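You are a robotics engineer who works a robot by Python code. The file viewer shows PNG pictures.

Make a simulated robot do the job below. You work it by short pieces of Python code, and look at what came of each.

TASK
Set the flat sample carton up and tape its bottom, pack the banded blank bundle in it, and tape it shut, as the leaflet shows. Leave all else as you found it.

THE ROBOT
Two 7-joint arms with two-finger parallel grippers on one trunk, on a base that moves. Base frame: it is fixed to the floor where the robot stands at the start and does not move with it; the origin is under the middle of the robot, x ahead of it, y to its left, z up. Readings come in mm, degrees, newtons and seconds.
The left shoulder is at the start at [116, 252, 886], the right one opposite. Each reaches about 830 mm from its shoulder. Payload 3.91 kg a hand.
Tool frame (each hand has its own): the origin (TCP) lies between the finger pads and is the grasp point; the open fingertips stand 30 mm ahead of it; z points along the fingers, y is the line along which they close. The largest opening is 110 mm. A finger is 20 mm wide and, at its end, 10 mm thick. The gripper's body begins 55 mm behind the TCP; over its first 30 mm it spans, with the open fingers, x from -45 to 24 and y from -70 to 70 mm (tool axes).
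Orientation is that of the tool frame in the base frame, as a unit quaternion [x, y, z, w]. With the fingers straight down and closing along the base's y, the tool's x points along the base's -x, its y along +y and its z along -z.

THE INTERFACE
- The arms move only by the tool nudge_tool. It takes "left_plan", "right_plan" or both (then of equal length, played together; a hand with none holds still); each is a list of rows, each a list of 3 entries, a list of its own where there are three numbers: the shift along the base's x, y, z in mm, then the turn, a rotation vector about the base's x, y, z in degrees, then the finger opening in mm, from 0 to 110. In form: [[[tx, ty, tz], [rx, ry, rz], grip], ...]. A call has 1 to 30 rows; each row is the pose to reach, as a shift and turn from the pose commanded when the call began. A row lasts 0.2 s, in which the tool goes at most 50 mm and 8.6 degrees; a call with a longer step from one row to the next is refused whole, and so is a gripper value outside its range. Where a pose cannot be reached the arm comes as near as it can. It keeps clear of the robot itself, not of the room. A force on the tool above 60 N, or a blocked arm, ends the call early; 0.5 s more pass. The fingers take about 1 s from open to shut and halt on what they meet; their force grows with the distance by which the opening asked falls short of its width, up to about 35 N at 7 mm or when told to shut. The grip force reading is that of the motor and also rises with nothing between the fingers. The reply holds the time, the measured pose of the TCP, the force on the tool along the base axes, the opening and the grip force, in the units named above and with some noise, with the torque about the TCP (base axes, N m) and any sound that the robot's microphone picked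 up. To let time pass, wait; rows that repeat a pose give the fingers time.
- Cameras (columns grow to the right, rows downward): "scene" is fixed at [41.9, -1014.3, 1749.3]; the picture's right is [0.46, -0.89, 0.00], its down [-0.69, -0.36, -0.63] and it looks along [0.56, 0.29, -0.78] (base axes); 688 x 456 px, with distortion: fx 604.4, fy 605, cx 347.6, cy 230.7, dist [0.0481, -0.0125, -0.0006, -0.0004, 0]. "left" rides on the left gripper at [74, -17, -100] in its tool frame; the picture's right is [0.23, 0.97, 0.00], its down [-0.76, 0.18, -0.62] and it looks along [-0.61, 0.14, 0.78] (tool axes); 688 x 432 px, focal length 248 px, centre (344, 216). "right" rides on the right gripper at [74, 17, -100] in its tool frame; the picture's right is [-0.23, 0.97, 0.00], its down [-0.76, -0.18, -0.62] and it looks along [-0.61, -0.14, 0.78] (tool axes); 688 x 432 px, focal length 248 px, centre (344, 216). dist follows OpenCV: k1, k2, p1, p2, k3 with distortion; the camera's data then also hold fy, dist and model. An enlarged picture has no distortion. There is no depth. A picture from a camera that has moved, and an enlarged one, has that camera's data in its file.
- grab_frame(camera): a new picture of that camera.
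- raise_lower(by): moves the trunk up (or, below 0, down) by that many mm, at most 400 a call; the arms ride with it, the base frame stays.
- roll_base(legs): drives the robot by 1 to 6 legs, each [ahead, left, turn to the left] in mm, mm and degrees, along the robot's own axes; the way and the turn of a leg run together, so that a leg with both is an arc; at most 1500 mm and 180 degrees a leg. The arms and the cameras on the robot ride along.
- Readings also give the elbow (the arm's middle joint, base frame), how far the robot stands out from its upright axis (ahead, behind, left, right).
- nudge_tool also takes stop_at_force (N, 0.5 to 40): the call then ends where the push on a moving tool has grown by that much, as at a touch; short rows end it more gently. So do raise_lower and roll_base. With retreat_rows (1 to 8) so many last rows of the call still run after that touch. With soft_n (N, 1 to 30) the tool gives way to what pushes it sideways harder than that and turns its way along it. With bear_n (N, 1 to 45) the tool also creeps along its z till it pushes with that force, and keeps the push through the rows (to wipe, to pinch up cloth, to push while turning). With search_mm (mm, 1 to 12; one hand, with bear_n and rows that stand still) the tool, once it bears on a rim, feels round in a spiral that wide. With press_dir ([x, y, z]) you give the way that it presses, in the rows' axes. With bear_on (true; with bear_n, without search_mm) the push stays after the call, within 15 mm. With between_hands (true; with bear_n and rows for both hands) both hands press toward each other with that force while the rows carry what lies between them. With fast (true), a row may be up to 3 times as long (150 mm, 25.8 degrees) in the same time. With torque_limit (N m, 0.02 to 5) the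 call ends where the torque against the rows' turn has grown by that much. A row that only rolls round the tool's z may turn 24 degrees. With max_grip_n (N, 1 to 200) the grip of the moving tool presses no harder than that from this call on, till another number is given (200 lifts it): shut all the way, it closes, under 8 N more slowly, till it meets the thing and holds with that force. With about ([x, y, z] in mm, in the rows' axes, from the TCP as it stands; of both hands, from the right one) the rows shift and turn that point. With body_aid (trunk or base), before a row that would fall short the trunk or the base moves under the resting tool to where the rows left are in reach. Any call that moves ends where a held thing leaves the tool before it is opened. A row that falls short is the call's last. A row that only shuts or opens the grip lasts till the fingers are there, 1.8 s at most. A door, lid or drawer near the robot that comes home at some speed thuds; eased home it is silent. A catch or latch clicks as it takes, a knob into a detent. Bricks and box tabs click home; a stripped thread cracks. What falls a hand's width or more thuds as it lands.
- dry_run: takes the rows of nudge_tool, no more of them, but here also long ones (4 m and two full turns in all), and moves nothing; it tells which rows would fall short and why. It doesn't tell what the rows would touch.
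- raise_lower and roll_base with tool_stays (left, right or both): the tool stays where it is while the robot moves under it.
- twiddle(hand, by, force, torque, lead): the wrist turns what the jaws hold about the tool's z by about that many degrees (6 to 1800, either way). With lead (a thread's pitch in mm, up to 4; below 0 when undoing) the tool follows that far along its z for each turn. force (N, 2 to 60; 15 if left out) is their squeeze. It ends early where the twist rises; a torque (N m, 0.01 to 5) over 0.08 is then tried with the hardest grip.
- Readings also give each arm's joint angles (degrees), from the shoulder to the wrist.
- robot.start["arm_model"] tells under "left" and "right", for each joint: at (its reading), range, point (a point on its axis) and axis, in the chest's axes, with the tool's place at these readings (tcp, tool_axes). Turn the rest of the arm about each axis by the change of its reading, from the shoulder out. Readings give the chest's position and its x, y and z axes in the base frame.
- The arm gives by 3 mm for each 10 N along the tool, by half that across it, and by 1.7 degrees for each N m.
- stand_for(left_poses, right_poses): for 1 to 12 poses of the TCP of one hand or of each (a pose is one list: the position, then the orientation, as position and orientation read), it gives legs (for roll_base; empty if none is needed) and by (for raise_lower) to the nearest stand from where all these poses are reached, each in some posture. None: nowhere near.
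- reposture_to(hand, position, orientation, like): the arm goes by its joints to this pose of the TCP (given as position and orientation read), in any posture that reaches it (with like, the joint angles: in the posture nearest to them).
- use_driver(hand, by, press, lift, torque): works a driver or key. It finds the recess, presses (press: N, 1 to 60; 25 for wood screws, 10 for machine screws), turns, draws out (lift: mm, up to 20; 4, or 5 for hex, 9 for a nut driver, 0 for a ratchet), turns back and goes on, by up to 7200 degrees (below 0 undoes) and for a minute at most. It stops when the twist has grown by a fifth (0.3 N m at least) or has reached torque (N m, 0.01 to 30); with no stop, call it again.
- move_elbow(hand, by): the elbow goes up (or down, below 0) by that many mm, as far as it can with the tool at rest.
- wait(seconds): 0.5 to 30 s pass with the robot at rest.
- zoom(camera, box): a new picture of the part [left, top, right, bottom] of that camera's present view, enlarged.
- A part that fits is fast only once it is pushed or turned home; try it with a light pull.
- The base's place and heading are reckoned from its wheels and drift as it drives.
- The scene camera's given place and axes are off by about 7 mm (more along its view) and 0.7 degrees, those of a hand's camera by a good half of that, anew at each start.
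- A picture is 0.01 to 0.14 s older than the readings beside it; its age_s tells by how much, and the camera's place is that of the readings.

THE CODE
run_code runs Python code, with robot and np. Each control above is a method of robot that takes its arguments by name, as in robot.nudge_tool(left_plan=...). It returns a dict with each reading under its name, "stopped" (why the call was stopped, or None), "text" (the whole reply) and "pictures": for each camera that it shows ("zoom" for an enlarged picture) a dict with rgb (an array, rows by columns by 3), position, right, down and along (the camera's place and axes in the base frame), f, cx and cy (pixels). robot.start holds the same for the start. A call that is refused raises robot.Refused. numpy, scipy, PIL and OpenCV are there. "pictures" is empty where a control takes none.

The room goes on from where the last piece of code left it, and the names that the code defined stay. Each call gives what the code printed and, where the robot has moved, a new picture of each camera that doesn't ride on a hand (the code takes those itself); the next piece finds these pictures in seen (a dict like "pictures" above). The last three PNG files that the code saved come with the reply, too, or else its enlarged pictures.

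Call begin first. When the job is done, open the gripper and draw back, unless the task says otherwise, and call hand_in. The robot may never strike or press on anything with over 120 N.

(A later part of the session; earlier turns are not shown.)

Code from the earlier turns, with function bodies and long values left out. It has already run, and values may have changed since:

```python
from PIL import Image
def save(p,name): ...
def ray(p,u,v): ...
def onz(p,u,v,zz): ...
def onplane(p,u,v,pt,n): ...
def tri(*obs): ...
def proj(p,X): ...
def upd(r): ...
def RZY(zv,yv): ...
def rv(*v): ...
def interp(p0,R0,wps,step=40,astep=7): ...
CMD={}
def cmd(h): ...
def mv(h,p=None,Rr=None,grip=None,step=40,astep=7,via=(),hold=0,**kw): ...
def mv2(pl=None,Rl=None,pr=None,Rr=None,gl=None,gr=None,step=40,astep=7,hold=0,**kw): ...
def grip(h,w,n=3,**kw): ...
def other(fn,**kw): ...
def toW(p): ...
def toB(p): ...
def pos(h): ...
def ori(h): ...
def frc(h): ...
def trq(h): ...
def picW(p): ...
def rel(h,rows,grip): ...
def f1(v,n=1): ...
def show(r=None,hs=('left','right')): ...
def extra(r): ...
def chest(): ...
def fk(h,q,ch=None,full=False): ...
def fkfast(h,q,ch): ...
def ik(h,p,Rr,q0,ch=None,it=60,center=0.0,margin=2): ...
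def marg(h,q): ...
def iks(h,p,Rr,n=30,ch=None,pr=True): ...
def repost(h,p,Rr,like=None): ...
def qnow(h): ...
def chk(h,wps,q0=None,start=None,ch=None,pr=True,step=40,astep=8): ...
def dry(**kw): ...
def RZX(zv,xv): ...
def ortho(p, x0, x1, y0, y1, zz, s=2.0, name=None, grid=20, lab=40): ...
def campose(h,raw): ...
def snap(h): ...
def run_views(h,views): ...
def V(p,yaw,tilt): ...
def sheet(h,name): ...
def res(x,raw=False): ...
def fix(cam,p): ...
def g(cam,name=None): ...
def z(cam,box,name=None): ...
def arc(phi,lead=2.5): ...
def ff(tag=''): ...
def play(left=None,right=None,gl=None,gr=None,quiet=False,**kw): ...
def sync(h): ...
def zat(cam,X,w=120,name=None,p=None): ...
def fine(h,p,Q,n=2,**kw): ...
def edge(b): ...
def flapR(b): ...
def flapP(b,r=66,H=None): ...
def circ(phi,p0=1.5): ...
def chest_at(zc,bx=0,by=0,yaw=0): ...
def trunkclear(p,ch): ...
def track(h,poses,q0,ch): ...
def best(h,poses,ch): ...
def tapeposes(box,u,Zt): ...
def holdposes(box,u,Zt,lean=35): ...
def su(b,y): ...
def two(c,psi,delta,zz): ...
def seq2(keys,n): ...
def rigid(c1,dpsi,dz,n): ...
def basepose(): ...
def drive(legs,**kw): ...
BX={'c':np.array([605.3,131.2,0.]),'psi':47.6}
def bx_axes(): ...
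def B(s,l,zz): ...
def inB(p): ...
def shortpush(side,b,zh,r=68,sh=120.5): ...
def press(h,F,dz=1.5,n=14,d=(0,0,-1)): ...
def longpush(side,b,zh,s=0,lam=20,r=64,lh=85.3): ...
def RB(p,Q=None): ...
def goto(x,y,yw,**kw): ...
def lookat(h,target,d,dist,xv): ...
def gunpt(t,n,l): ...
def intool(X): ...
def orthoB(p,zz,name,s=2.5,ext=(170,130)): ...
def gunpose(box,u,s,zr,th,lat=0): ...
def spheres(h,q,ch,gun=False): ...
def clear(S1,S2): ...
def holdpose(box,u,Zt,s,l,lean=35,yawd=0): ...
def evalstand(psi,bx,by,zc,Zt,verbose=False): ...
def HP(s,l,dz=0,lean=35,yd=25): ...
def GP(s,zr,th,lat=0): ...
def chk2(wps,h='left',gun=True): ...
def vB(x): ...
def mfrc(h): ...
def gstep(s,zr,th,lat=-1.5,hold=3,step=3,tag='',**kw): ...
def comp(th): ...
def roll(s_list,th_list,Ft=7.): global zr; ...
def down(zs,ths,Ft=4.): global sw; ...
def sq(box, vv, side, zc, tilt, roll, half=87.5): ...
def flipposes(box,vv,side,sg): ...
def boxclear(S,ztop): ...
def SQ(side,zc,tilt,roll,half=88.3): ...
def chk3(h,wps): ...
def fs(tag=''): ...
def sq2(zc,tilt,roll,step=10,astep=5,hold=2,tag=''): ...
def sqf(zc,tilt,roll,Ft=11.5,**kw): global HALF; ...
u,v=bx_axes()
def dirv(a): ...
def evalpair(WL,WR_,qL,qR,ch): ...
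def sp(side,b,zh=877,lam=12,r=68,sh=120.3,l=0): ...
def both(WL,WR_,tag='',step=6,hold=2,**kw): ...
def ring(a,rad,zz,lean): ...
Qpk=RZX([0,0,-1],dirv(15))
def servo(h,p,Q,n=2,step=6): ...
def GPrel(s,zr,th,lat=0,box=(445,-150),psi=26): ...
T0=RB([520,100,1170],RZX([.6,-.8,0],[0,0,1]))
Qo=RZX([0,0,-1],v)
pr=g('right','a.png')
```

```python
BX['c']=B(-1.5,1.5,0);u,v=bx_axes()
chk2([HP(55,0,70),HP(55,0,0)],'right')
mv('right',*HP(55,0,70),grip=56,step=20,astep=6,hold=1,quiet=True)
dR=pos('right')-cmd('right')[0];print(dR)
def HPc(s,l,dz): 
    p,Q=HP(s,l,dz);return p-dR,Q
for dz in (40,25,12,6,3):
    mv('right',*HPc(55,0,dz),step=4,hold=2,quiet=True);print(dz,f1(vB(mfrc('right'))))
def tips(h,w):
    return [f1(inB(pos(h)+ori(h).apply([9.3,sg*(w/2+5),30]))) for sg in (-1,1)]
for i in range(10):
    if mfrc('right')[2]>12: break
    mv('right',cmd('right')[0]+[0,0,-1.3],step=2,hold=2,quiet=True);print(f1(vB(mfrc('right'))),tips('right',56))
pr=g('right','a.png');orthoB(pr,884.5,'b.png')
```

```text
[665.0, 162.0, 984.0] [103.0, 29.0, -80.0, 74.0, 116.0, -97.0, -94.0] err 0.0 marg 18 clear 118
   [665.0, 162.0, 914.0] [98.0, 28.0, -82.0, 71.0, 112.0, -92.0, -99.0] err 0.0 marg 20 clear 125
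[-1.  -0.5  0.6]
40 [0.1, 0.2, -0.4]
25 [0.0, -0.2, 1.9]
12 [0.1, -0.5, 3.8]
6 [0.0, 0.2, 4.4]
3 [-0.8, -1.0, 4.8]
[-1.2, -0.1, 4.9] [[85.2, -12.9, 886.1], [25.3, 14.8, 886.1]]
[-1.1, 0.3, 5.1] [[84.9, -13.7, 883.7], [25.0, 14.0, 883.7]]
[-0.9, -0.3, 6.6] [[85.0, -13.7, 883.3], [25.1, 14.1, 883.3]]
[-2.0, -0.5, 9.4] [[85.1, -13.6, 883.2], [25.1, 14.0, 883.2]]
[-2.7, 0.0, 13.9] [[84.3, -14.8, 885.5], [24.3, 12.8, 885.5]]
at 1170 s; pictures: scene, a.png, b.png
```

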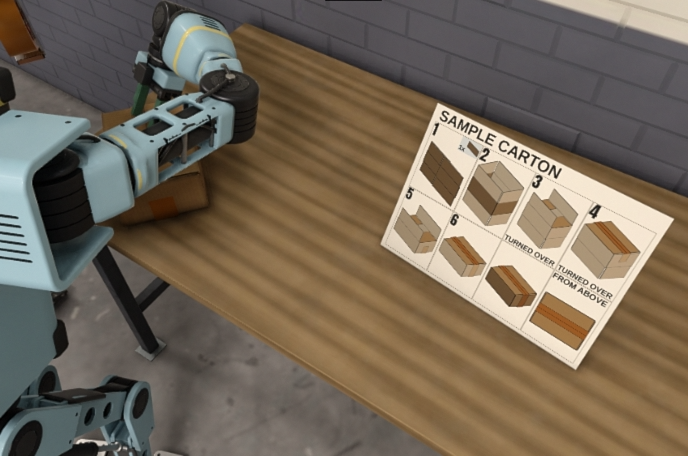

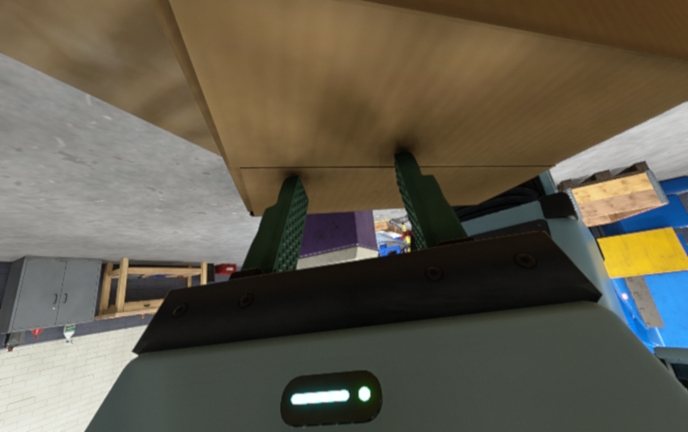

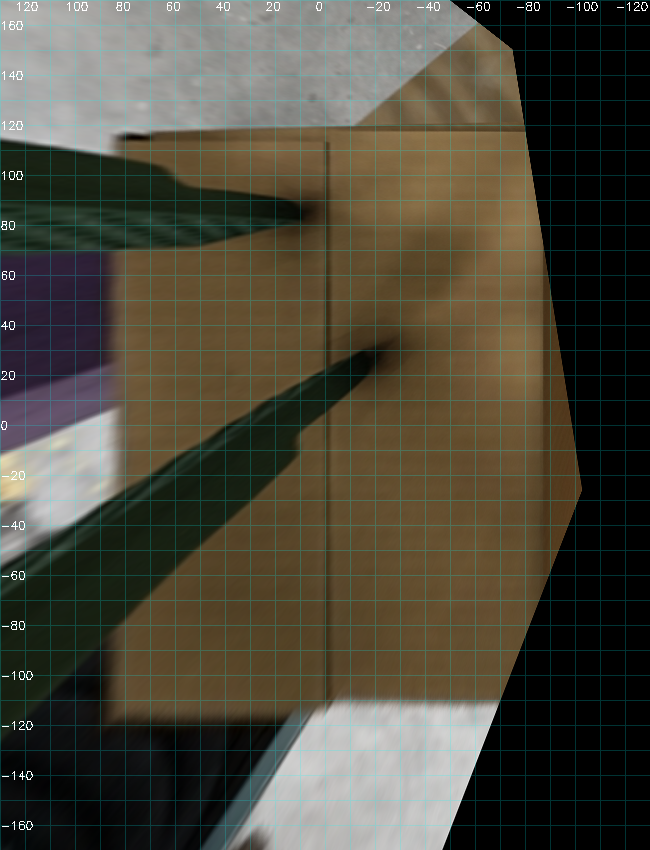

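```python
ZTOP=884.0
APP=[GP(100,95,95,-170),GP(-10,80,95,-100),GP(-90,60,98,-60),GP(-148,30,98,-45),GP(-148,-45,95,-40),GP(-146,-45,92,0)]
chk2(APP);chk3('left',APP)
dry(left=APP)
mv('left',*APP[0],step=20,astep=5,hold=4)
FB=mfrc('left').copy();print(FB)
```

```text
[542.0, 299.0, 1162.0] [95.0, 54.0, -72.0, 132.0, 29.0, -16.0, -121.0] err 0.0 marg 12 clear 129
   [522.0, 170.0, 1147.0] [87.0, 31.0, -72.0, 138.0, 11.0, -42.0, -114.0] err 0.0 marg 6 clear 93
   [506.0, 91.0, 1128.0] [82.0, 15.0, -77.0, 136.0, -0.0, -54.0, -111.0] err 0.0 marg 6 clear 90
   [479.0, 37.0, 1098.0] [77.0, 6.0, -84.0, 134.0, -11.0, -60.0, -110.0] err 0.0 marg 8 clear 59
   [476.0, 27.0, 1022.0] [70.0, 9.0, -92.0, 127.0, -26.0, -52.0, -108.0] err 0.0 marg 11 clear 68
   [501.0, -5.0, 1021.0] [72.0, 3.0, -92.0, 120.0, -25.0, -51.0, -108.0] err 0.0 marg 20 clear 47
   left [542.0, 299.0, 1162.0] [95.0, 54.0, -72.0, 132.0, 29.0, -16.0, -121.0] err 0.0 marg 12 above table 321 elb [196.0, 652.0, 1116.0]
   left [522.0, 170.0, 1147.0] [87.0, 31.0, -72.0, 138.0, 11.0, -42.0, -114.0] err 0.0 marg 6 above table 306 elb [296.0, 577.0, 1053.0]
   left [506.0, 91.0, 1128.0] [82.0, 15.0, -77.0, 136.0, -0.0, -54.0, -111.0] err 0.0 marg 6 above table 292 elb [340.0, 503.0, 1016.0]
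   left [479.0, 37.0, 1098.0] [77.0, 6.0, -84.0, 134.0, -11.0, -60.0, -110.0] err 0.0 marg 8 above table 264 elb [347.0, 449.0, 984.0]
   left [476.0, 27.0, 1022.0] [70.0, 9.0, -92.0, 127.0, -26.0, -52.0, -108.0] err 0.0 marg 11 above table 190 elb [313.0, 451.0, 948.0]
   left [501.0, -5.0, 1021.0] [72.0, 3.0, -92.0, 120.0, -25.0, -51.0, -108.0] err 0.0 marg 20 above table 190 elb [334.0, 421.0, 956.0]
every row is in reach
t 1172.2 stopped: None baseW [144.9, 87.0] 22.1 chestW [175.1, 98.4, 1183.3]
  left [543.1, 300.1, 1160.7] z [0.75, -0.66, -0.0] y [-0.65, -0.75, 0.09] F [-0.4, -0.0, -4.2] T [0.1, -0.02, 0.04] w 21.8 gf 35.1
    q [93.4, 53.6, -71.4, 132.0, 31.1, -15.6, -123.8] elb [198.0, 653.0, 1113.0]
[ 0.2  0.1 -4.2]
at 1172 s; pictures: scene
```

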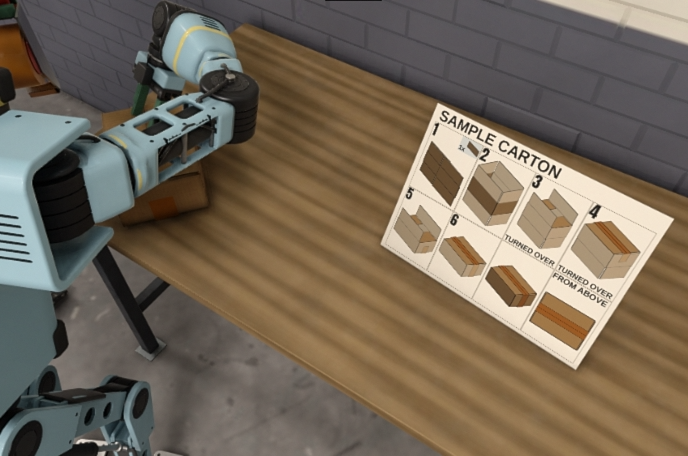

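```python
APP=[GP(-10,75,95,-90),GP(-90,55,98,-50),GP(-150,30,98,-35),GP(-150,-45,95,-25),GP(-148,-45,92,0)]
chk2(APP)
for wp in APP:
    r=mv('left',*wp,step=15,astep=4,hold=1,quiet=True)
    print(f1(inB(gunpt(0,0,0))-[0,0,ZTOP]),f1(vB(frc('left')-FB)),f1(vB(frc('right'))),f1(qnow('left'),0),r['stopped'])
    if r['stopped'] or np.linalg.norm(frc('left')-FB)>4: break
s=zat('scene',B(-130,0,860),140,'a.png')
pr=g('right','b.png')
```

```text
[529.0, 163.0, 1142.0] [85.0, 29.0, -71.0, 136.0, 10.0, -42.0, -116.0] err 0.0 marg 8 clear 83
   [513.0, 84.0, 1123.0] [81.0, 14.0, -77.0, 134.0, -0.0, -53.0, -113.0] err 0.0 marg 8 clear 83
   [485.0, 29.0, 1098.0] [76.0, 5.0, -84.0, 132.0, -11.0, -59.0, -112.0] err 0.0 marg 11 clear 51
   [486.0, 15.0, 1022.0] [69.0, 7.0, -91.0, 125.0, -25.0, -51.0, -109.0] err 0.0 marg 14 clear 60
   [500.0, -7.0, 1021.0] [71.0, 2.0, -92.0, 120.0, -25.0, -51.0, -110.0] err 0.0 marg 22 clear 45
[-8.6, -90.5, 74.2] [-0.4, -0.5, -0.7] [-2.3, 1.4, 13.8] [82.0, 28.0, -69.0, 136.0, 12.0, -42.0, -120.0] None
[-87.7, -47.8, 55.0] [0.1, 0.2, -0.4] [-2.3, 0.1, 13.6] [77.0, 13.0, -73.0, 133.0, 2.0, -52.0, -119.0] None
[-147.0, -32.4, 27.8] [0.4, -1.6, -0.6] [-0.9, -0.3, 14.0] [70.0, 4.0, -80.0, 132.0, -9.0, -57.0, -119.0] None
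[-146.8, -24.4, -47.6] [-0.6, -0.9, 0.9] [-1.7, -0.1, 13.0] [62.0, 7.0, -86.0, 124.0, -22.0, -47.0, -118.0] None
[-145.0, 0.3, -46.6] [0.5, -0.7, -0.1] [-2.4, 0.4, 14.3] [63.0, 2.0, -86.0, 119.0, -23.0, -47.0, -119.0] None
at 1181 s; pictures: scene, a.png, b.png
```

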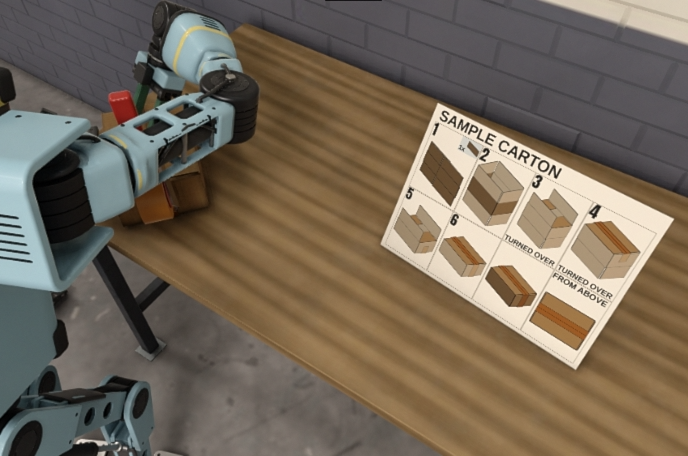

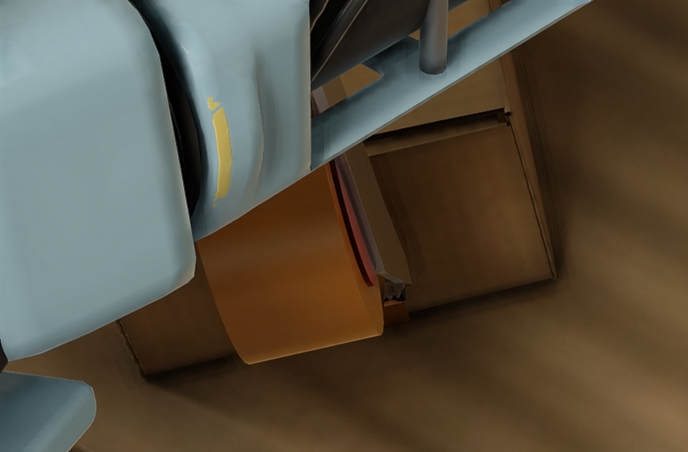

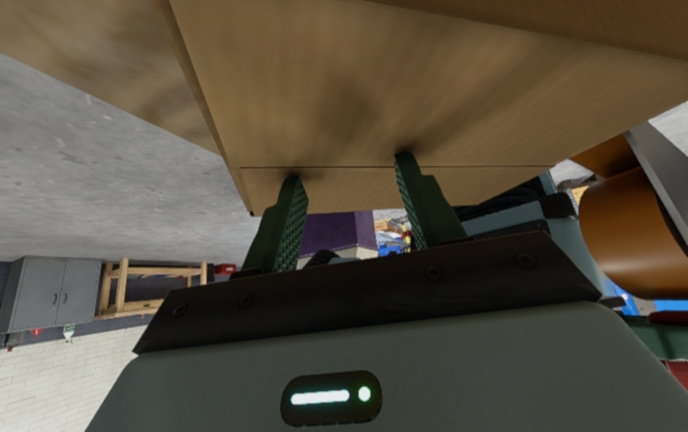

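```python
LAT=-2.5
_g=gstep
def gstep(s,zr,th,lat=None,**kw): return _g(s,zr,th,LAT if lat is None else lat,**kw)
gstep(-146,-53,91.5)
for s_ in (-141,-138,-136,-134,-132.5,-131,-129.5,-128,-126.5,-125):
    F=gstep(s_,-53,91.5,step=2)
    if -F[0]>3.8: break
sw=s_
```

```text
cmd [-146.0, -53.0, 91.5] roller [-144.5, -1.3, -53.7] F [0.5, 0.0, 0.1] T [0.01, 0.09, -0.02] w 21.8 RF [-1.7, -0.0, 13.3] 
 cmd [-141.0, -53.0, 91.5] roller [-139.3, -1.5, -53.0] F [-0.0, -0.1, -0.2] T [0.02, 0.09, 0.01] w 21.8 RF [-1.8, -0.3, 13.1] 
 cmd [-138.0, -53.0, 91.5] roller [-137.1, -1.5, -52.5] F [-0.3, -0.3, 0.2] T [0.03, 0.11, -0.02] w 21.8 RF [-2.0, -0.2, 13.0] 
 cmd [-136.0, -53.0, 91.5] roller [-135.2, -2.3, -53.6] F [-0.4, -0.3, 0.0] T [0.04, 0.15, 0.01] w 21.8 RF [-2.1, -0.3, 13.4] 
 cmd [-134.0, -53.0, 91.5] roller [-134.1, -1.1, -53.4] F [-1.9, -0.2, 0.4] T [0.07, -0.35, 0.06] w 21.8 RF [-1.1, -0.8, 12.7] 
 cmd [-132.5, -53.0, 91.5] roller [-135.0, -0.9, -53.0] F [-3.0, -0.0, 0.1] T [0.0, -0.45, 0.04] w 21.8 RF [-1.4, -0.4, 12.8] 
 cmd [-131.0, -53.0, 91.5] roller [-133.8, -1.5, -53.2] F [-4.0, -0.0, 0.2] T [0.02, -0.53, 0.02] w 21.8 RF [-1.0, -0.5, 13.0] 
   >> heard: rip
at 1188 s; pictures: scene
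```

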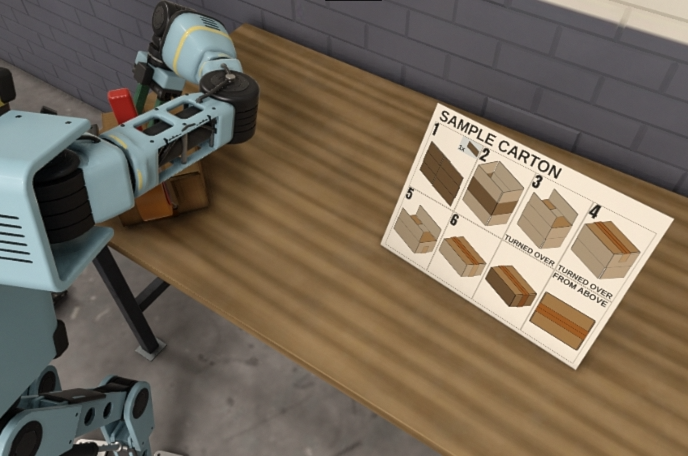

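```python
sw=-130.
gstep(sw,-53,91.5,step=2)
for z_ in (-46,-38,-30,-22,-14,-8,-3):
    F=gstep(sw,z_,92,step=2,hold=2)
    sw+=float(np.clip((F[0]+4.5)*0.35,-1.5,1.5))
    if np.linalg.norm(F)>10: print('high');break
s=zat('scene',B(-130,0,860),140,'a.png')
pr=g('right','b.png')
```

```text
cmd [-130.0, -53.0, 91.5] roller [-133.8, -1.5, -53.6] F [-3.9, 0.1, 0.5] T [0.03, -0.62, 0.04] w 21.8 RF [-0.9, -0.4, 12.9] 
 cmd [-130.0, -46.0, 92.0] roller [-133.3, -1.9, -46.7] F [-4.6, 0.3, 0.0] T [-0.03, -0.71, 0.01] w 21.8 RF [-0.8, -0.6, 12.3] 
   >> heard: snap, rip
 cmd [-130.0, -38.0, 92.0] roller [-133.5, -1.0, -38.9] F [-4.6, 0.3, -0.2] T [0.01, -0.74, 0.08] w 21.8 RF [-0.9, -0.1, 12.5] 
   >> heard: rip
 cmd [-130.0, -30.0, 92.0] roller [-133.2, -0.9, -31.1] F [-4.3, -0.0, -0.2] T [0.01, -0.58, 0.05] w 21.8 RF [-0.9, -0.2, 13.0] 
 cmd [-130.0, -22.0, 92.0] roller [-134.0, 0.2, -24.1] F [-4.0, 0.1, -0.6] T [0.0, -0.59, 0.03] w 21.8 RF [-1.4, -0.2, 13.2] 
 cmd [-129.8, -14.0, 92.0] roller [-134.4, -1.5, -14.4] F [-4.3, -0.0, -0.2] T [0.02, -0.65, 0.07] w 21.8 RF [-0.9, -0.3, 12.8] 
   >> heard: rip
 cmd [-129.7, -8.0, 92.0] roller [-133.6, -0.9, -9.5] F [-4.4, 0.1, -0.2] T [-0.01, -0.71, 0.01] w 21.8 RF [-0.5, -0.5, 12.8] 
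 cmd [-129.7, -3.0, 92.0] roller [-133.8, -0.3, -3.8] F [-4.3, 0.2, -0.2] T [0.01, -0.67, 0.08] w 21.8 RF [-0.4, -0.0, 12.8]
at 1199 s; pictures: scene, a.png, b.png
```

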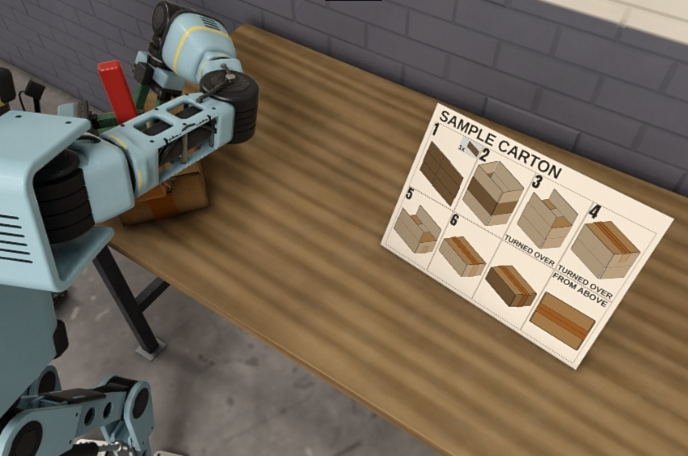

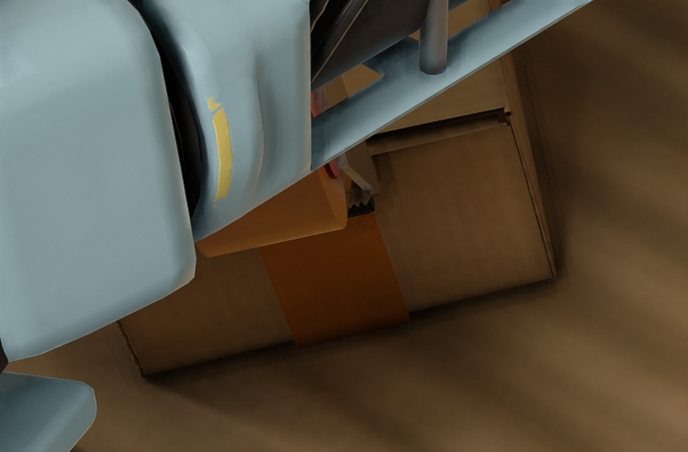

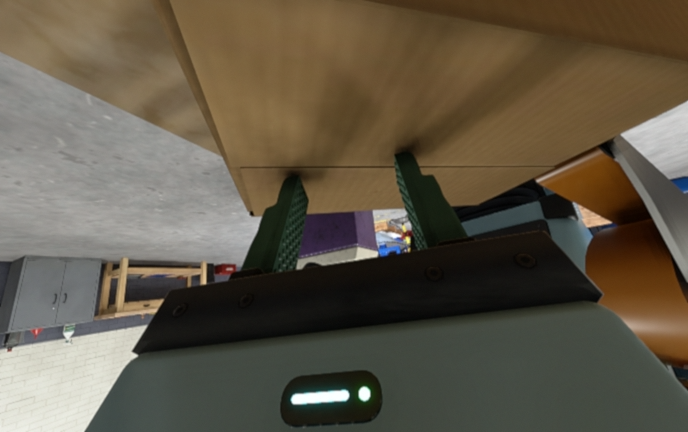

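```python
s=z('scene',[135,178,195,228],'a.png')
im=np.asarray(s['rgb']).astype(float);im=np.clip(im*2.2,0,255).astype('uint8');Image.fromarray(im).save('b.png')
pr=z('right',[500,100,660,260],'c.png')
for zz in (779,800,820,830,840,850,860,870): print(zz,f1(proj(s,B(-122.3,24,zz)),0))
```

```text
779 [532.0, 355.0]
800 [513.0, 295.0]
820 [495.0, 237.0]
830 [485.0, 208.0]
840 [476.0, 178.0]
850 [466.0, 147.0]
860 [456.0, 117.0]
870 [446.0, 85.0]
at 1199 s; pictures: a.png, b.png, c.png
```

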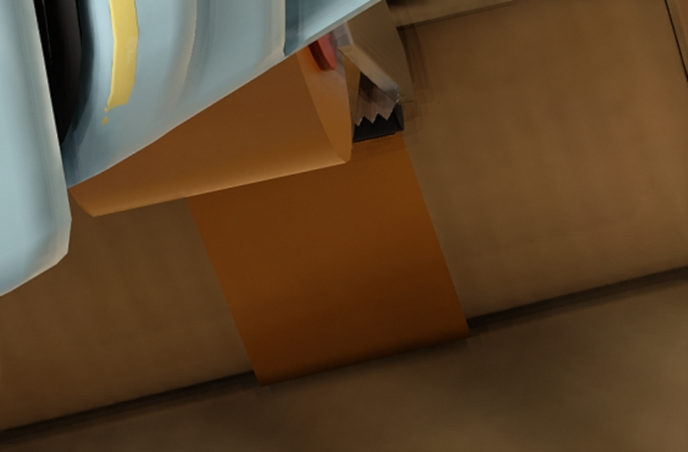

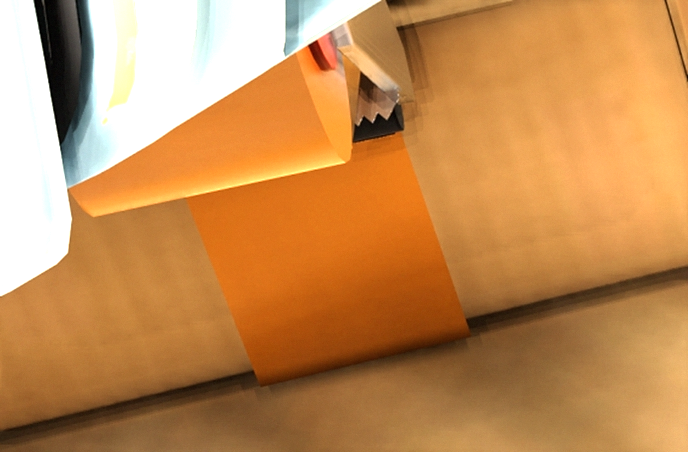

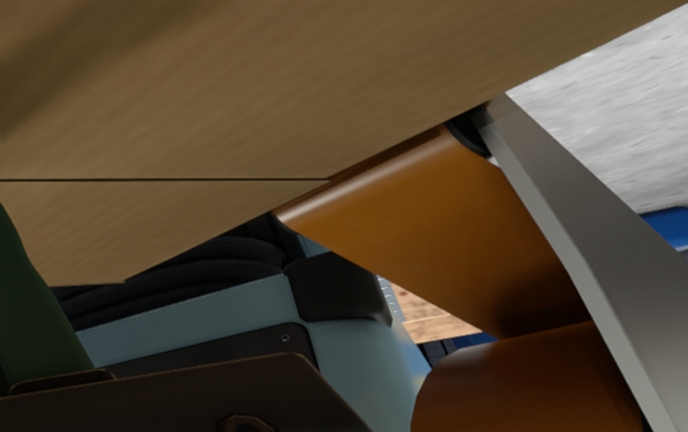

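```python
for s_,z_,th in ((-129,1,92.5),(-127.5,4.5,93),(-125,7.5,93.5),(-122,9.5,94),(-118,10,95),(-113,9.5,95)):
    F=gstep(s_,z_,th,step=2,hold=2)
    if np.linalg.norm(F)>12: print('high');break
pr=z('right',[460,80,660,260],'c.png')
```

```text
cmd [-129.0, 1.0, 92.5] roller [-132.9, 0.1, 1.2] F [-4.4, 0.0, 1.3] T [0.03, -0.59, 0.03] w 21.8 RF [-0.9, -0.1, 12.9] 
 cmd [-127.5, 4.5, 93.0] roller [-128.4, -2.4, 5.1] F [-2.1, -0.6, 2.9] T [0.03, -0.25, 0.04] w 21.8 RF [-0.6, -0.1, 13.0] 
   >> heard: rip
 cmd [-125.0, 7.5, 93.5] roller [-126.2, -2.1, 6.1] F [-3.7, -0.4, 1.7] T [0.12, -0.46, 0.02] w 21.8 RF [-0.9, 0.0, 12.9] 
 cmd [-122.0, 9.5, 94.0] roller [-125.2, -0.4, 7.9] F [-3.6, -0.3, 2.0] T [0.11, -0.58, 0.03] w 21.8 RF [-0.4, -0.2, 12.5] 
 cmd [-118.0, 10.0, 95.0] roller [-121.4, -0.6, 12.5] F [-3.8, 0.6, 7.5] T [0.0, -0.44, 0.05] w 21.8 RF [-0.4, 0.0, 12.6] 
 cmd [-113.0, 9.5, 95.0] roller [-111.4, -2.1, 12.6] F [-1.5, -0.0, 8.8] T [0.04, 0.05, -0.02] w 21.8 RF [-0.9, 0.2, 13.5]
at 1206 s; pictures: scene, c.png
```

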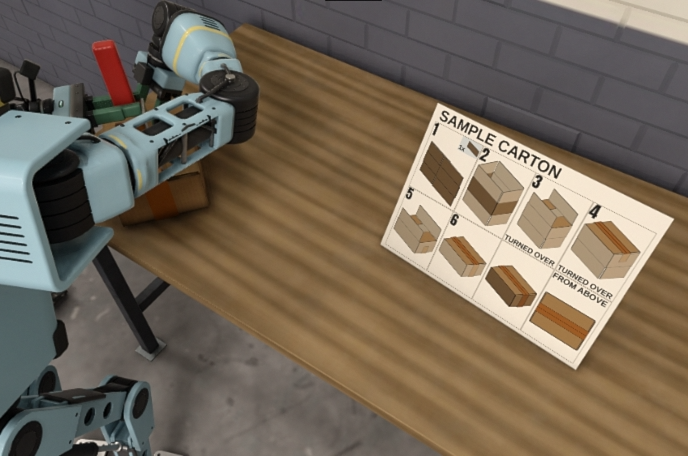

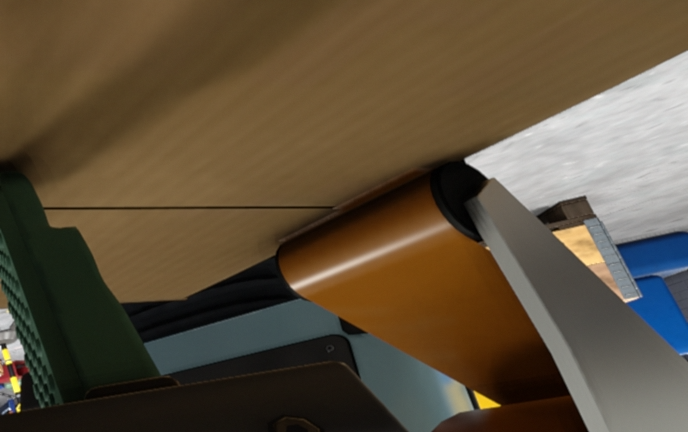

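```python
rs=inB(gunpt(0,0,0))[0]
for px in [(278,262),(431,190),(335,207)]: print(f1(inB(onplane(pr,*px,B(rs+8,0,0),u))-[0,0,ZTOP]))
zr=9.7
chk2([GP(-48,10,97)])
roll([-104,-95,-86,-77,-68,-58,-48],[95,95,95.5,96,96,96.5,97],7.5)
pr=g('right','a.png');orthoB(pr,884.5,'b.png')
```

```text
[-103.4, -25.6, 8.8]
[-103.4, 23.2, 8.4]
[-103.4, -1.5, 0.1]
   [576.0, 80.0, 1078.0] [77.0, 13.0, -77.0, 120.0, -3.0, -39.0, -115.0] err 0.0 marg 21 clear 43
 cmd [-104.0, 9.7, 95.0] roller [-101.2, -1.6, 11.4] F [-1.2, -0.3, 9.0] T [-0.03, 0.06, -0.01] w 21.8 RF [-0.6, 0.0, 13.0] 
 cmd [-95.0, 10.0, 95.0] roller [-91.7, -0.8, 11.3] F [-1.1, 0.0, 9.0] T [0.0, 0.06, -0.01] w 21.8 RF [-0.9, 0.1, 12.9] 
   >> heard: rip
 cmd [-86.0, 10.3, 95.5] roller [-83.1, -1.3, 11.7] F [-0.9, -0.1, 5.4] T [-0.06, 0.05, -0.01] w 21.8 RF [-1.2, 0.2, 12.6] 
 cmd [-77.0, 9.9, 96.0] roller [-75.1, 0.1, 11.8] F [-0.7, -0.4, 9.5] T [0.09, 0.03, 0.06] w 21.8 RF [-0.6, 0.3, 12.8] 
   >> heard: rip
 cmd [-68.0, 10.3, 96.0] roller [-67.5, -2.3, 11.4] F [-1.3, 0.4, 9.5] T [0.01, 0.03, -0.02] w 21.8 RF [-0.9, 0.4, 12.8] 
 cmd [-58.0, 10.6, 96.5] roller [-54.8, -1.6, 11.8] F [-1.2, -0.2, 7.4] T [0.02, 0.06, -0.02] w 21.8 RF [-0.9, 0.4, 12.2] 
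   >> heard: rip
 cmd [-48.0, 10.6, 97.0] roller [-46.0, -2.4, 12.5] F [-1.1, -0.1, 6.8] T [-0.01, 0.05, 0.01] w 21.8 RF [-0.3, -0.5, 12.8]
at 1216 s; pictures: scene, a.png, b.png
```

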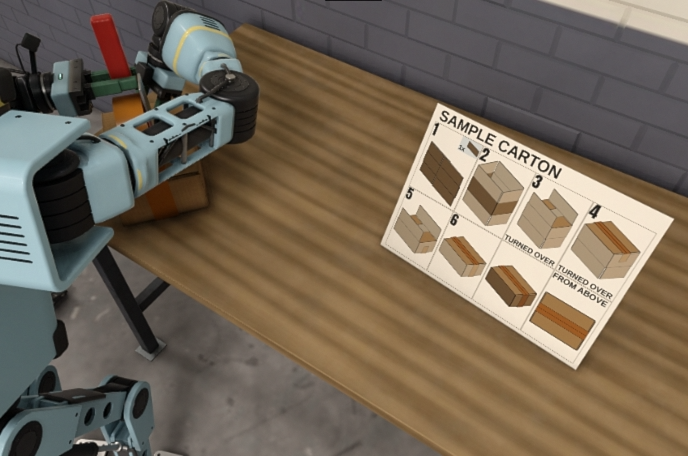

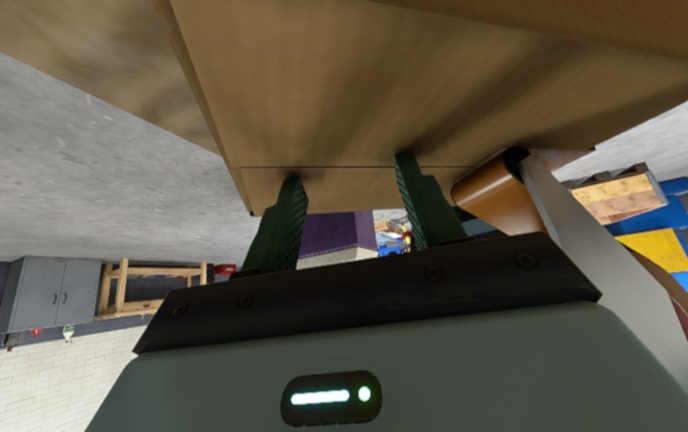

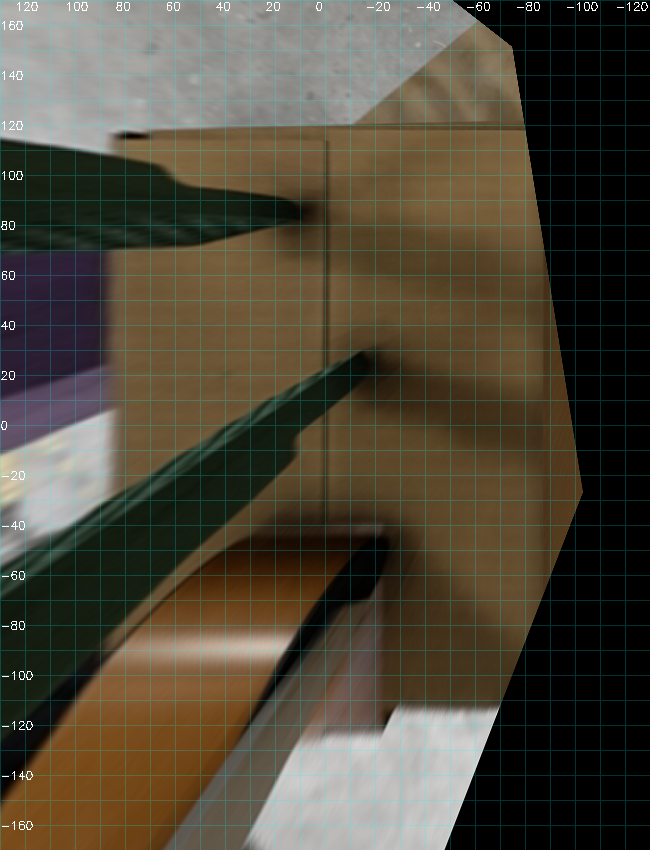

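```python
for i in range(4):
    if mfrc('left')[2]-FB[2]>10.5: break
    zr-=0.8;gstep(-48,zr,97,hold=3)
zr_press=zr
chk2([HP(55,0,20),HP(75,68,20),HP(75,68,0)],'right')
mv('right',*HPc(55,0,14),step=4,hold=2,quiet=True);print(vB(mfrc('left')-FB),vB(mfrc('right')))
mv('right',*HPc(75,68,16),grip=30,step=12,hold=3,quiet=True)
pr=g('right','a.png')
mv('right',*HPc(75,68,3),step=4,hold=2,quiet=True)
for i in range(10):
    if mfrc('right')[2]>11: break
    mv('right',cmd('right')[0]+[0,0,-1.2],step=2,hold=2,quiet=True);print(f1(vB(mfrc('right'))),tips('right',30))
pr=g('right','b.png')
SL=[-38,-26,-14,-2,10,22,34,46,58,70,82,94,104,112,117]
TH=[float(np.interp(s_,[-48,0,60,117],[97,115,137,158])) for s_ in SL]
chk2([GP(0,10,115),GP(60,8,137),GP(117,5,158),GP(141,-5,160),GP(141,-28,160),GP(133,-60,160),GP(135,-60,130)])
chk3('left',[GP(0,10,115),GP(60,8,137),GP(117,5,158),GP(141,-5,160),GP(141,-28,160),GP(133,-60,160),GP(135,-60,130)])
```

```text
cmd [-48.0, 9.7, 97.0] roller [-45.8, -2.1, 12.2] F [-0.5, -0.3, 7.4] T [0.03, 0.04, -0.03] w 21.8 RF [-1.0, 0.4, 12.6] 
 cmd [-48.0, 8.9, 97.0] roller [-45.4, -2.3, 12.1] F [-0.9, -0.0, 8.8] T [0.01, 0.01, 0.01] w 21.8 RF [-0.6, 0.3, 12.7] 
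 cmd [-48.0, 8.1, 97.0] roller [-45.8, -2.0, 12.1] F [-1.3, -0.8, 11.9] T [0.08, 0.03, 0.0] w 21.8 RF [-0.6, 0.4, 12.5] 
   [665.0, 162.0, 934.0] [97.0, 28.0, -79.0, 72.0, 111.0, -95.0, -97.0] err 0.0 marg 20 clear 44
   [730.0, 133.0, 934.0] [100.0, 25.0, -80.0, 54.0, 110.0, -101.0, -111.0] err 0.0 marg 14 clear 60
   [730.0, 133.0, 914.0] [98.0, 24.0, -80.0, 52.0, 110.0, -99.0, -113.0] err 0.0 marg 16 clear 62
[-1.2 -1.  12.3] [-0.3  0.2  0. ]
[0.8, -0.4, 2.0] [[92.4, 60.0, 885.0], [56.1, 76.9, 884.9]]
[0.7, 0.5, 5.4] [[92.4, 59.9, 884.9], [56.1, 76.8, 884.8]]
[-2.7, -0.2, 7.8] [[93.6, 60.8, 885.5], [57.3, 77.7, 885.5]]
[-2.8, -0.4, 10.2] [[93.5, 60.8, 885.4], [57.3, 77.8, 885.4]]
[-3.1, -0.6, 12.2] [[93.5, 60.9, 885.4], [57.2, 77.7, 885.4]]
   [646.0, 160.0, 1073.0] [81.0, 20.0, -72.0, 108.0, 12.0, -21.0, -106.0] err 0.0 marg 26 clear 51
   [727.0, 253.0, 1041.0] [91.0, 24.0, -82.0, 86.0, 29.0, 3.0, -92.0] err 0.0 marg 39 clear 6
   [795.0, 331.0, 990.0] [99.0, 15.0, -101.0, 53.0, 35.0, 30.0, -63.0] err 0.0 marg 38 clear -2
   [813.0, 352.0, 974.0] [98.0, 9.0, -104.0, 38.0, 32.0, 39.0, -55.0] err 0.0 marg 32 clear 25
   [813.0, 352.0, 951.0] [95.0, 6.0, -104.0, 31.0, 31.0, 43.0, -55.0] err 0.0 marg 29 clear 39
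   [808.0, 346.0, 919.0] [91.0, 3.0, -102.0, 24.0, 29.0, 47.0, -55.0] err 0.0 marg 22 clear 42
   [764.0, 295.0, 985.0] [91.0, 20.0, -88.0, 68.0, 23.0, 19.0, -91.0] err 0.0 marg 32 clear 10
   left [646.0, 160.0, 1073.0] [81.0, 20.0, -72.0, 108.0, 12.0, -21.0, -106.0] err 0.0 marg 26 above table 187 elb [319.0, 526.0, 1013.0]
   left [727.0, 253.0, 1041.0] [91.0, 24.0, -82.0, 86.0, 29.0, 3.0, -92.0] err 0.0 marg 39 above table 186 elb [329.0, 550.0, 1064.0]
   left [795.0, 331.0, 990.0] [99.0, 15.0, -101.0, 53.0, 35.0, 30.0, -63.0] err 0.0 marg 38 above table 130 elb [367.0, 514.0, 1093.0]
   left [813.0, 352.0, 974.0] [98.0, 9.0, -104.0, 38.0, 32.0, 39.0, -55.0] err 0.0 marg 32 above table 114 elb [382.0, 484.0, 1084.0]
   left [813.0, 352.0, 951.0] [95.0, 6.0, -104.0, 31.0, 31.0, 43.0, -55.0] err 0.0 marg 29 above table 91 elb [385.0, 466.0, 1069.0]
   left [808.0, 346.0, 919.0] [91.0, 3.0, -102.0, 24.0, 29.0, 47.0, -55.0] err 0.0 marg 22 above table 59 elb [385.0, 443.0, 1047.0]
   left [764.0, 295.0, 985.0] [91.0, 20.0, -88.0, 68.0, 23.0, 19.0, -91.0] err 0.0 marg 32 above table 73 elb [342.0, 531.0, 1059.0]
at 1227 s; pictures: scene, a.png, b.png
```

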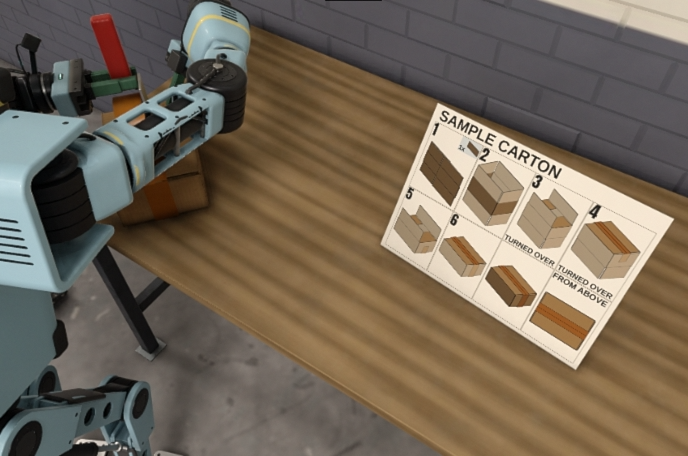

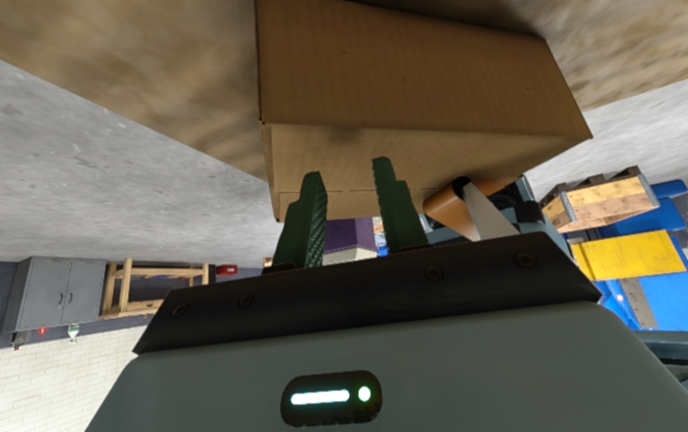

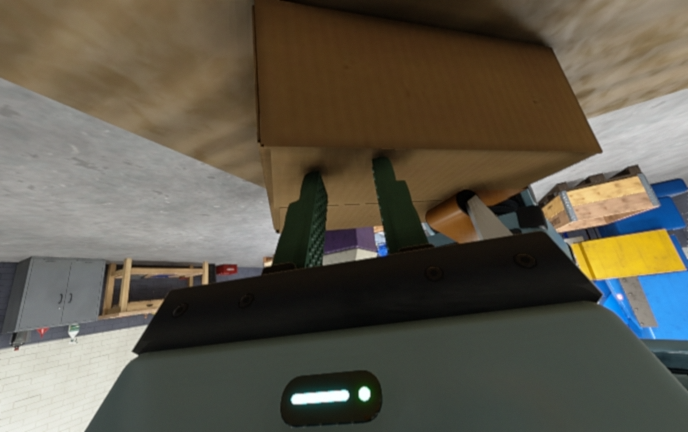

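```python
zr=9.8
gstep(-48,zr,97)
TH=[float(np.interp(s_,[-48,0,60,117],[97,115,137,156])) for s_ in SL]
roll(SL[:8],TH[:8],7.5)
pr=g('right','a.png')
```

```text
cmd [-48.0, 9.8, 97.0] roller [-44.4, -1.5, 11.6] F [-0.7, 0.1, 10.4] T [-0.07, 0.14, -0.01] w 21.8 RF [-3.5, -1.1, 11.9] 
 cmd [-38.0, 9.8, 100.8] roller [-36.7, -2.0, 13.1] F [-0.7, -1.4, 10.1] T [0.17, -0.02, -0.01] w 21.8 RF [-3.5, -0.8, 11.6] 
   >> heard: rip
 cmd [-26.0, 10.3, 105.2] roller [-23.1, -2.2, 11.5] F [-0.9, -0.4, 5.5] T [0.01, -0.05, 0.01] w 21.8 RF [-3.4, -0.7, 12.2] 
 cmd [-14.0, 9.8, 109.8] roller [-14.4, -2.1, 11.8] F [-1.3, -0.3, 8.8] T [0.05, -0.26, -0.02] w 21.8 RF [-2.9, -0.3, 11.8] 
   >> heard: rip
 cmd [-2.0, 9.8, 114.2] roller [-2.6, -2.6, 11.7] F [-0.8, 0.2, 7.6] T [0.01, -0.28, 0.04] w 21.8 RF [-0.7, 0.2, 11.6] 
 cmd [10.0, 9.5, 118.7] roller [10.5, -0.5, 11.6] F [-1.0, -0.5, 8.6] T [0.11, -0.44, 0.0] w 21.8 RF [-1.3, -0.5, 11.8] 
   >> heard: rip
 cmd [22.0, 9.4, 123.1] roller [20.8, -1.8, 11.4] F [-0.9, -0.3, 6.5] T [0.02, -0.4, 0.0] w 21.8 RF [-1.2, 0.1, 11.8] 
   >> heard: rip
 cmd [34.0, 8.7, 127.5] roller [33.9, -1.1, 11.3] F [-1.2, 0.1, 7.1] T [0.04, -0.62, -0.01] w 21.8 RF [-0.8, 0.2, 11.5] 
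 cmd [46.0, 8.1, 131.9] roller [46.5, -1.9, 10.1] F [-0.6, -0.6, 7.4] T [0.1, -0.6, -0.01] w 21.8 RF [-1.4, 0.2, 12.2] 
   >> heard: rip
at 1250 s; pictures: scene, a.png
```

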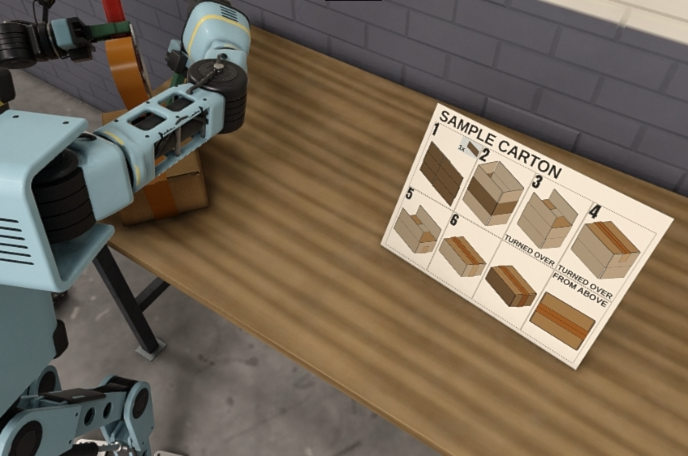

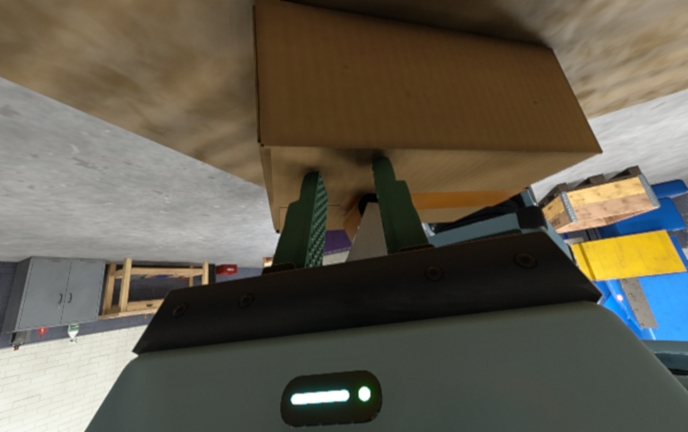

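```python
roll(SL[8:],TH[8:],7.)
pr=g('right','a.png');pz=z('right',[230,130,400,260],'b.png')
print(zr)
```

```text
cmd [58.0, 7.6, 136.3] roller [59.4, -1.4, 10.2] F [-0.7, -0.1, 6.6] T [0.04, -0.62, -0.02] w 21.8 RF [-1.6, -0.4, 12.2] 
 cmd [70.0, 6.9, 140.3] roller [67.1, -1.0, 10.8] F [-1.2, 0.2, 6.9] T [-0.08, -0.64, 0.07] w 21.8 RF [-1.1, -0.0, 11.2] 
   >> heard: rip
 cmd [82.0, 6.4, 144.3] roller [81.4, -1.9, 9.8] F [-0.6, 0.2, 6.7] T [0.02, -0.69, -0.01] w 21.8 RF [-1.4, 0.3, 11.8] 
   >> heard: rip
 cmd [94.0, 5.8, 148.3] roller [93.1, -1.8, 9.8] F [0.1, -0.7, 7.2] T [0.09, -0.69, -0.08] w 21.8 RF [-1.6, 0.2, 11.9] 
 cmd [104.0, 5.5, 151.7] roller [102.7, 0.2, 9.8] F [-0.8, -0.4, 7.8] T [-0.05, -0.83, 0.04] w 21.8 RF [-1.0, 0.2, 11.9] 
   >> heard: rip
 cmd [112.0, 5.6, 154.3] roller [111.4, -2.9, 9.7] F [-0.8, 0.4, 7.1] T [0.0, -0.86, 0.0] w 21.8 RF [-1.0, -0.4, 11.8] 
 cmd [117.0, 5.4, 156.0] roller [115.6, -3.1, 8.5] F [-0.5, 0.1, 5.6] T [-0.04, -0.61, -0.01] w 21.8 RF [-1.2, -0.2, 12.1] 
4.587480818968307
at 1265 s; pictures: scene, a.png, b.png
```

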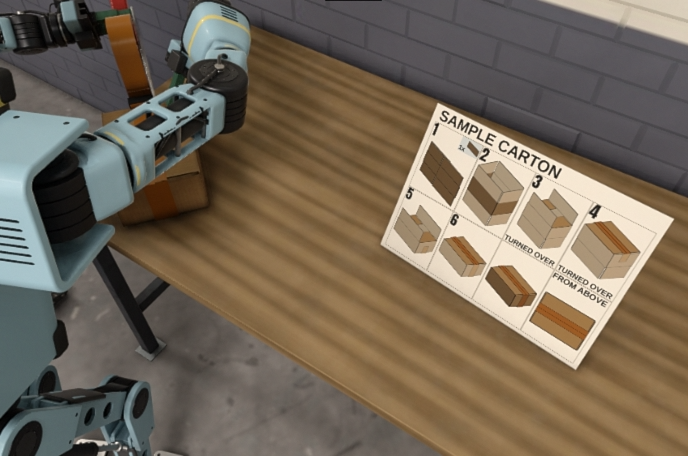

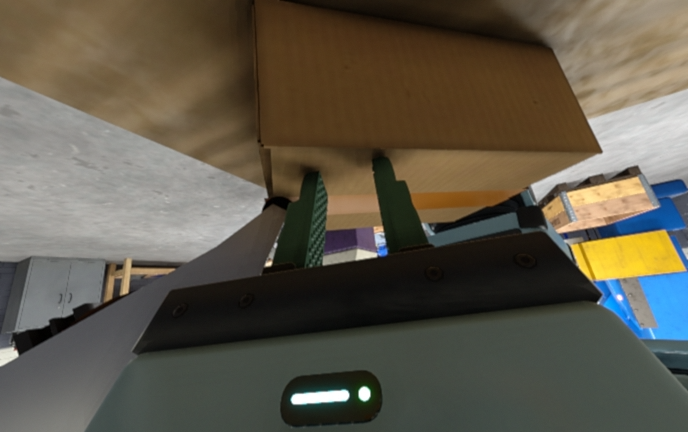

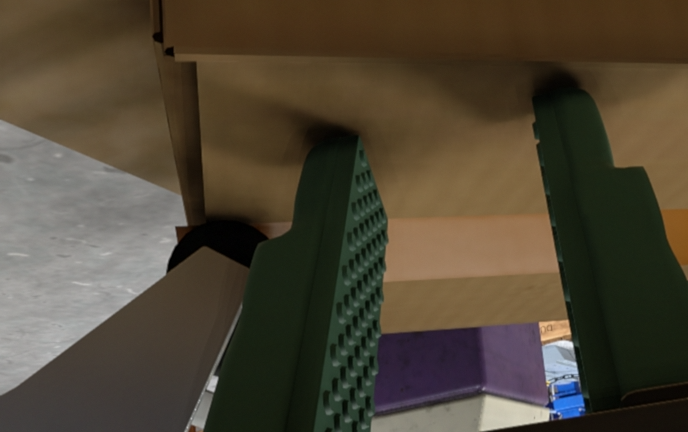

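```python
for s_,z_ in ((121,3.5),(125,1),(128.5,-2),(131,-5.5),(132.5,-9)):
    F=gstep(s_,z_,156,step=2,hold=2)
    if np.linalg.norm(F)>9: print('high');break
pz=z('right',[200,130,370,260],'b.png')
```

```text
cmd [121.0, 3.5, 156.0] roller [118.7, -1.6, 9.4] F [-0.5, -0.6, 7.1] T [-0.06, -0.87, -0.06] w 21.8 RF [-0.6, 0.5, 11.9] 
 cmd [125.0, 1.0, 156.0] roller [130.8, -2.9, 2.1] F [4.8, -0.5, 6.8] T [-0.07, -0.12, 0.1] w 21.8 RF [-2.7, 0.4, 13.0] 
 cmd [128.5, -2.0, 156.0] roller [133.1, -2.6, 1.5] F [4.2, -0.1, 6.6] T [-0.08, -0.22, 0.02] w 21.8 RF [-2.3, 0.7, 12.4] 
 cmd [131.0, -5.5, 156.0] roller [136.2, -1.6, -9.7] F [1.9, -0.4, -0.2] T [0.02, 0.56, 0.03] w 21.8 RF [-2.6, -0.4, 12.0] 
   >> heard: rip
 cmd [132.5, -9.0, 156.0] roller [135.6, -2.5, -10.5] F [0.3, 0.0, 0.1] T [0.02, 0.36, 0.01] w 21.8 RF [-2.0, -0.6, 12.3]
at 1270 s; pictures: scene, b.png
```

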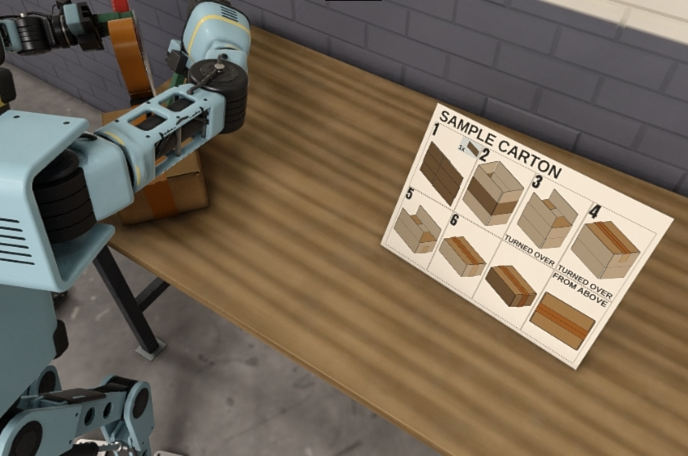

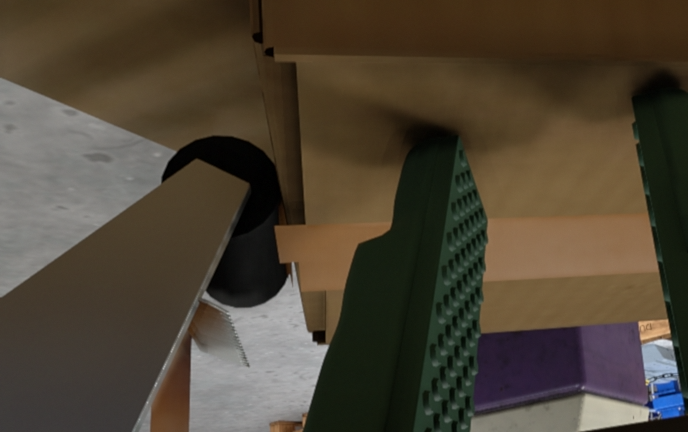

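```python
sw=131.
down([-11,-15,-19,-24,-30],[156]*5,4.)
pz=z('right',[190,110,360,240],'b.png')
```

```text
cmd [131.0, -11.0, 156.0] roller [136.0, -1.1, -12.5] F [3.2, 0.1, 0.4] T [0.04, 0.49, 0.01] w 21.8 RF [-2.9, -0.1, 13.0] 
 cmd [130.7, -15.0, 156.0] roller [135.6, -1.7, -13.5] F [6.5, -1.3, 4.5] T [-0.03, 0.22, -0.01] w 21.8 RF [-2.8, -0.1, 13.0] 
 cmd [131.6, -19.0, 156.0] roller [136.2, -2.4, -20.3] F [2.6, -0.1, 0.2] T [0.02, 0.47, 0.01] w 21.8 RF [-2.3, -0.2, 12.9] 
 cmd [131.1, -24.0, 156.0] roller [135.4, -1.4, -24.2] F [4.0, -0.1, 1.3] T [0.02, 0.46, 0.08] w 21.8 RF [-2.7, -0.4, 13.2] 
   >> heard: rip
 cmd [131.1, -30.0, 156.0] roller [135.5, 0.5, -30.3] F [5.0, -0.5, 1.8] T [-0.01, 0.59, 0.1] w 21.8 RF [-3.6, 0.2, 13.2]
at 1276 s; pictures: scene, b.png
```

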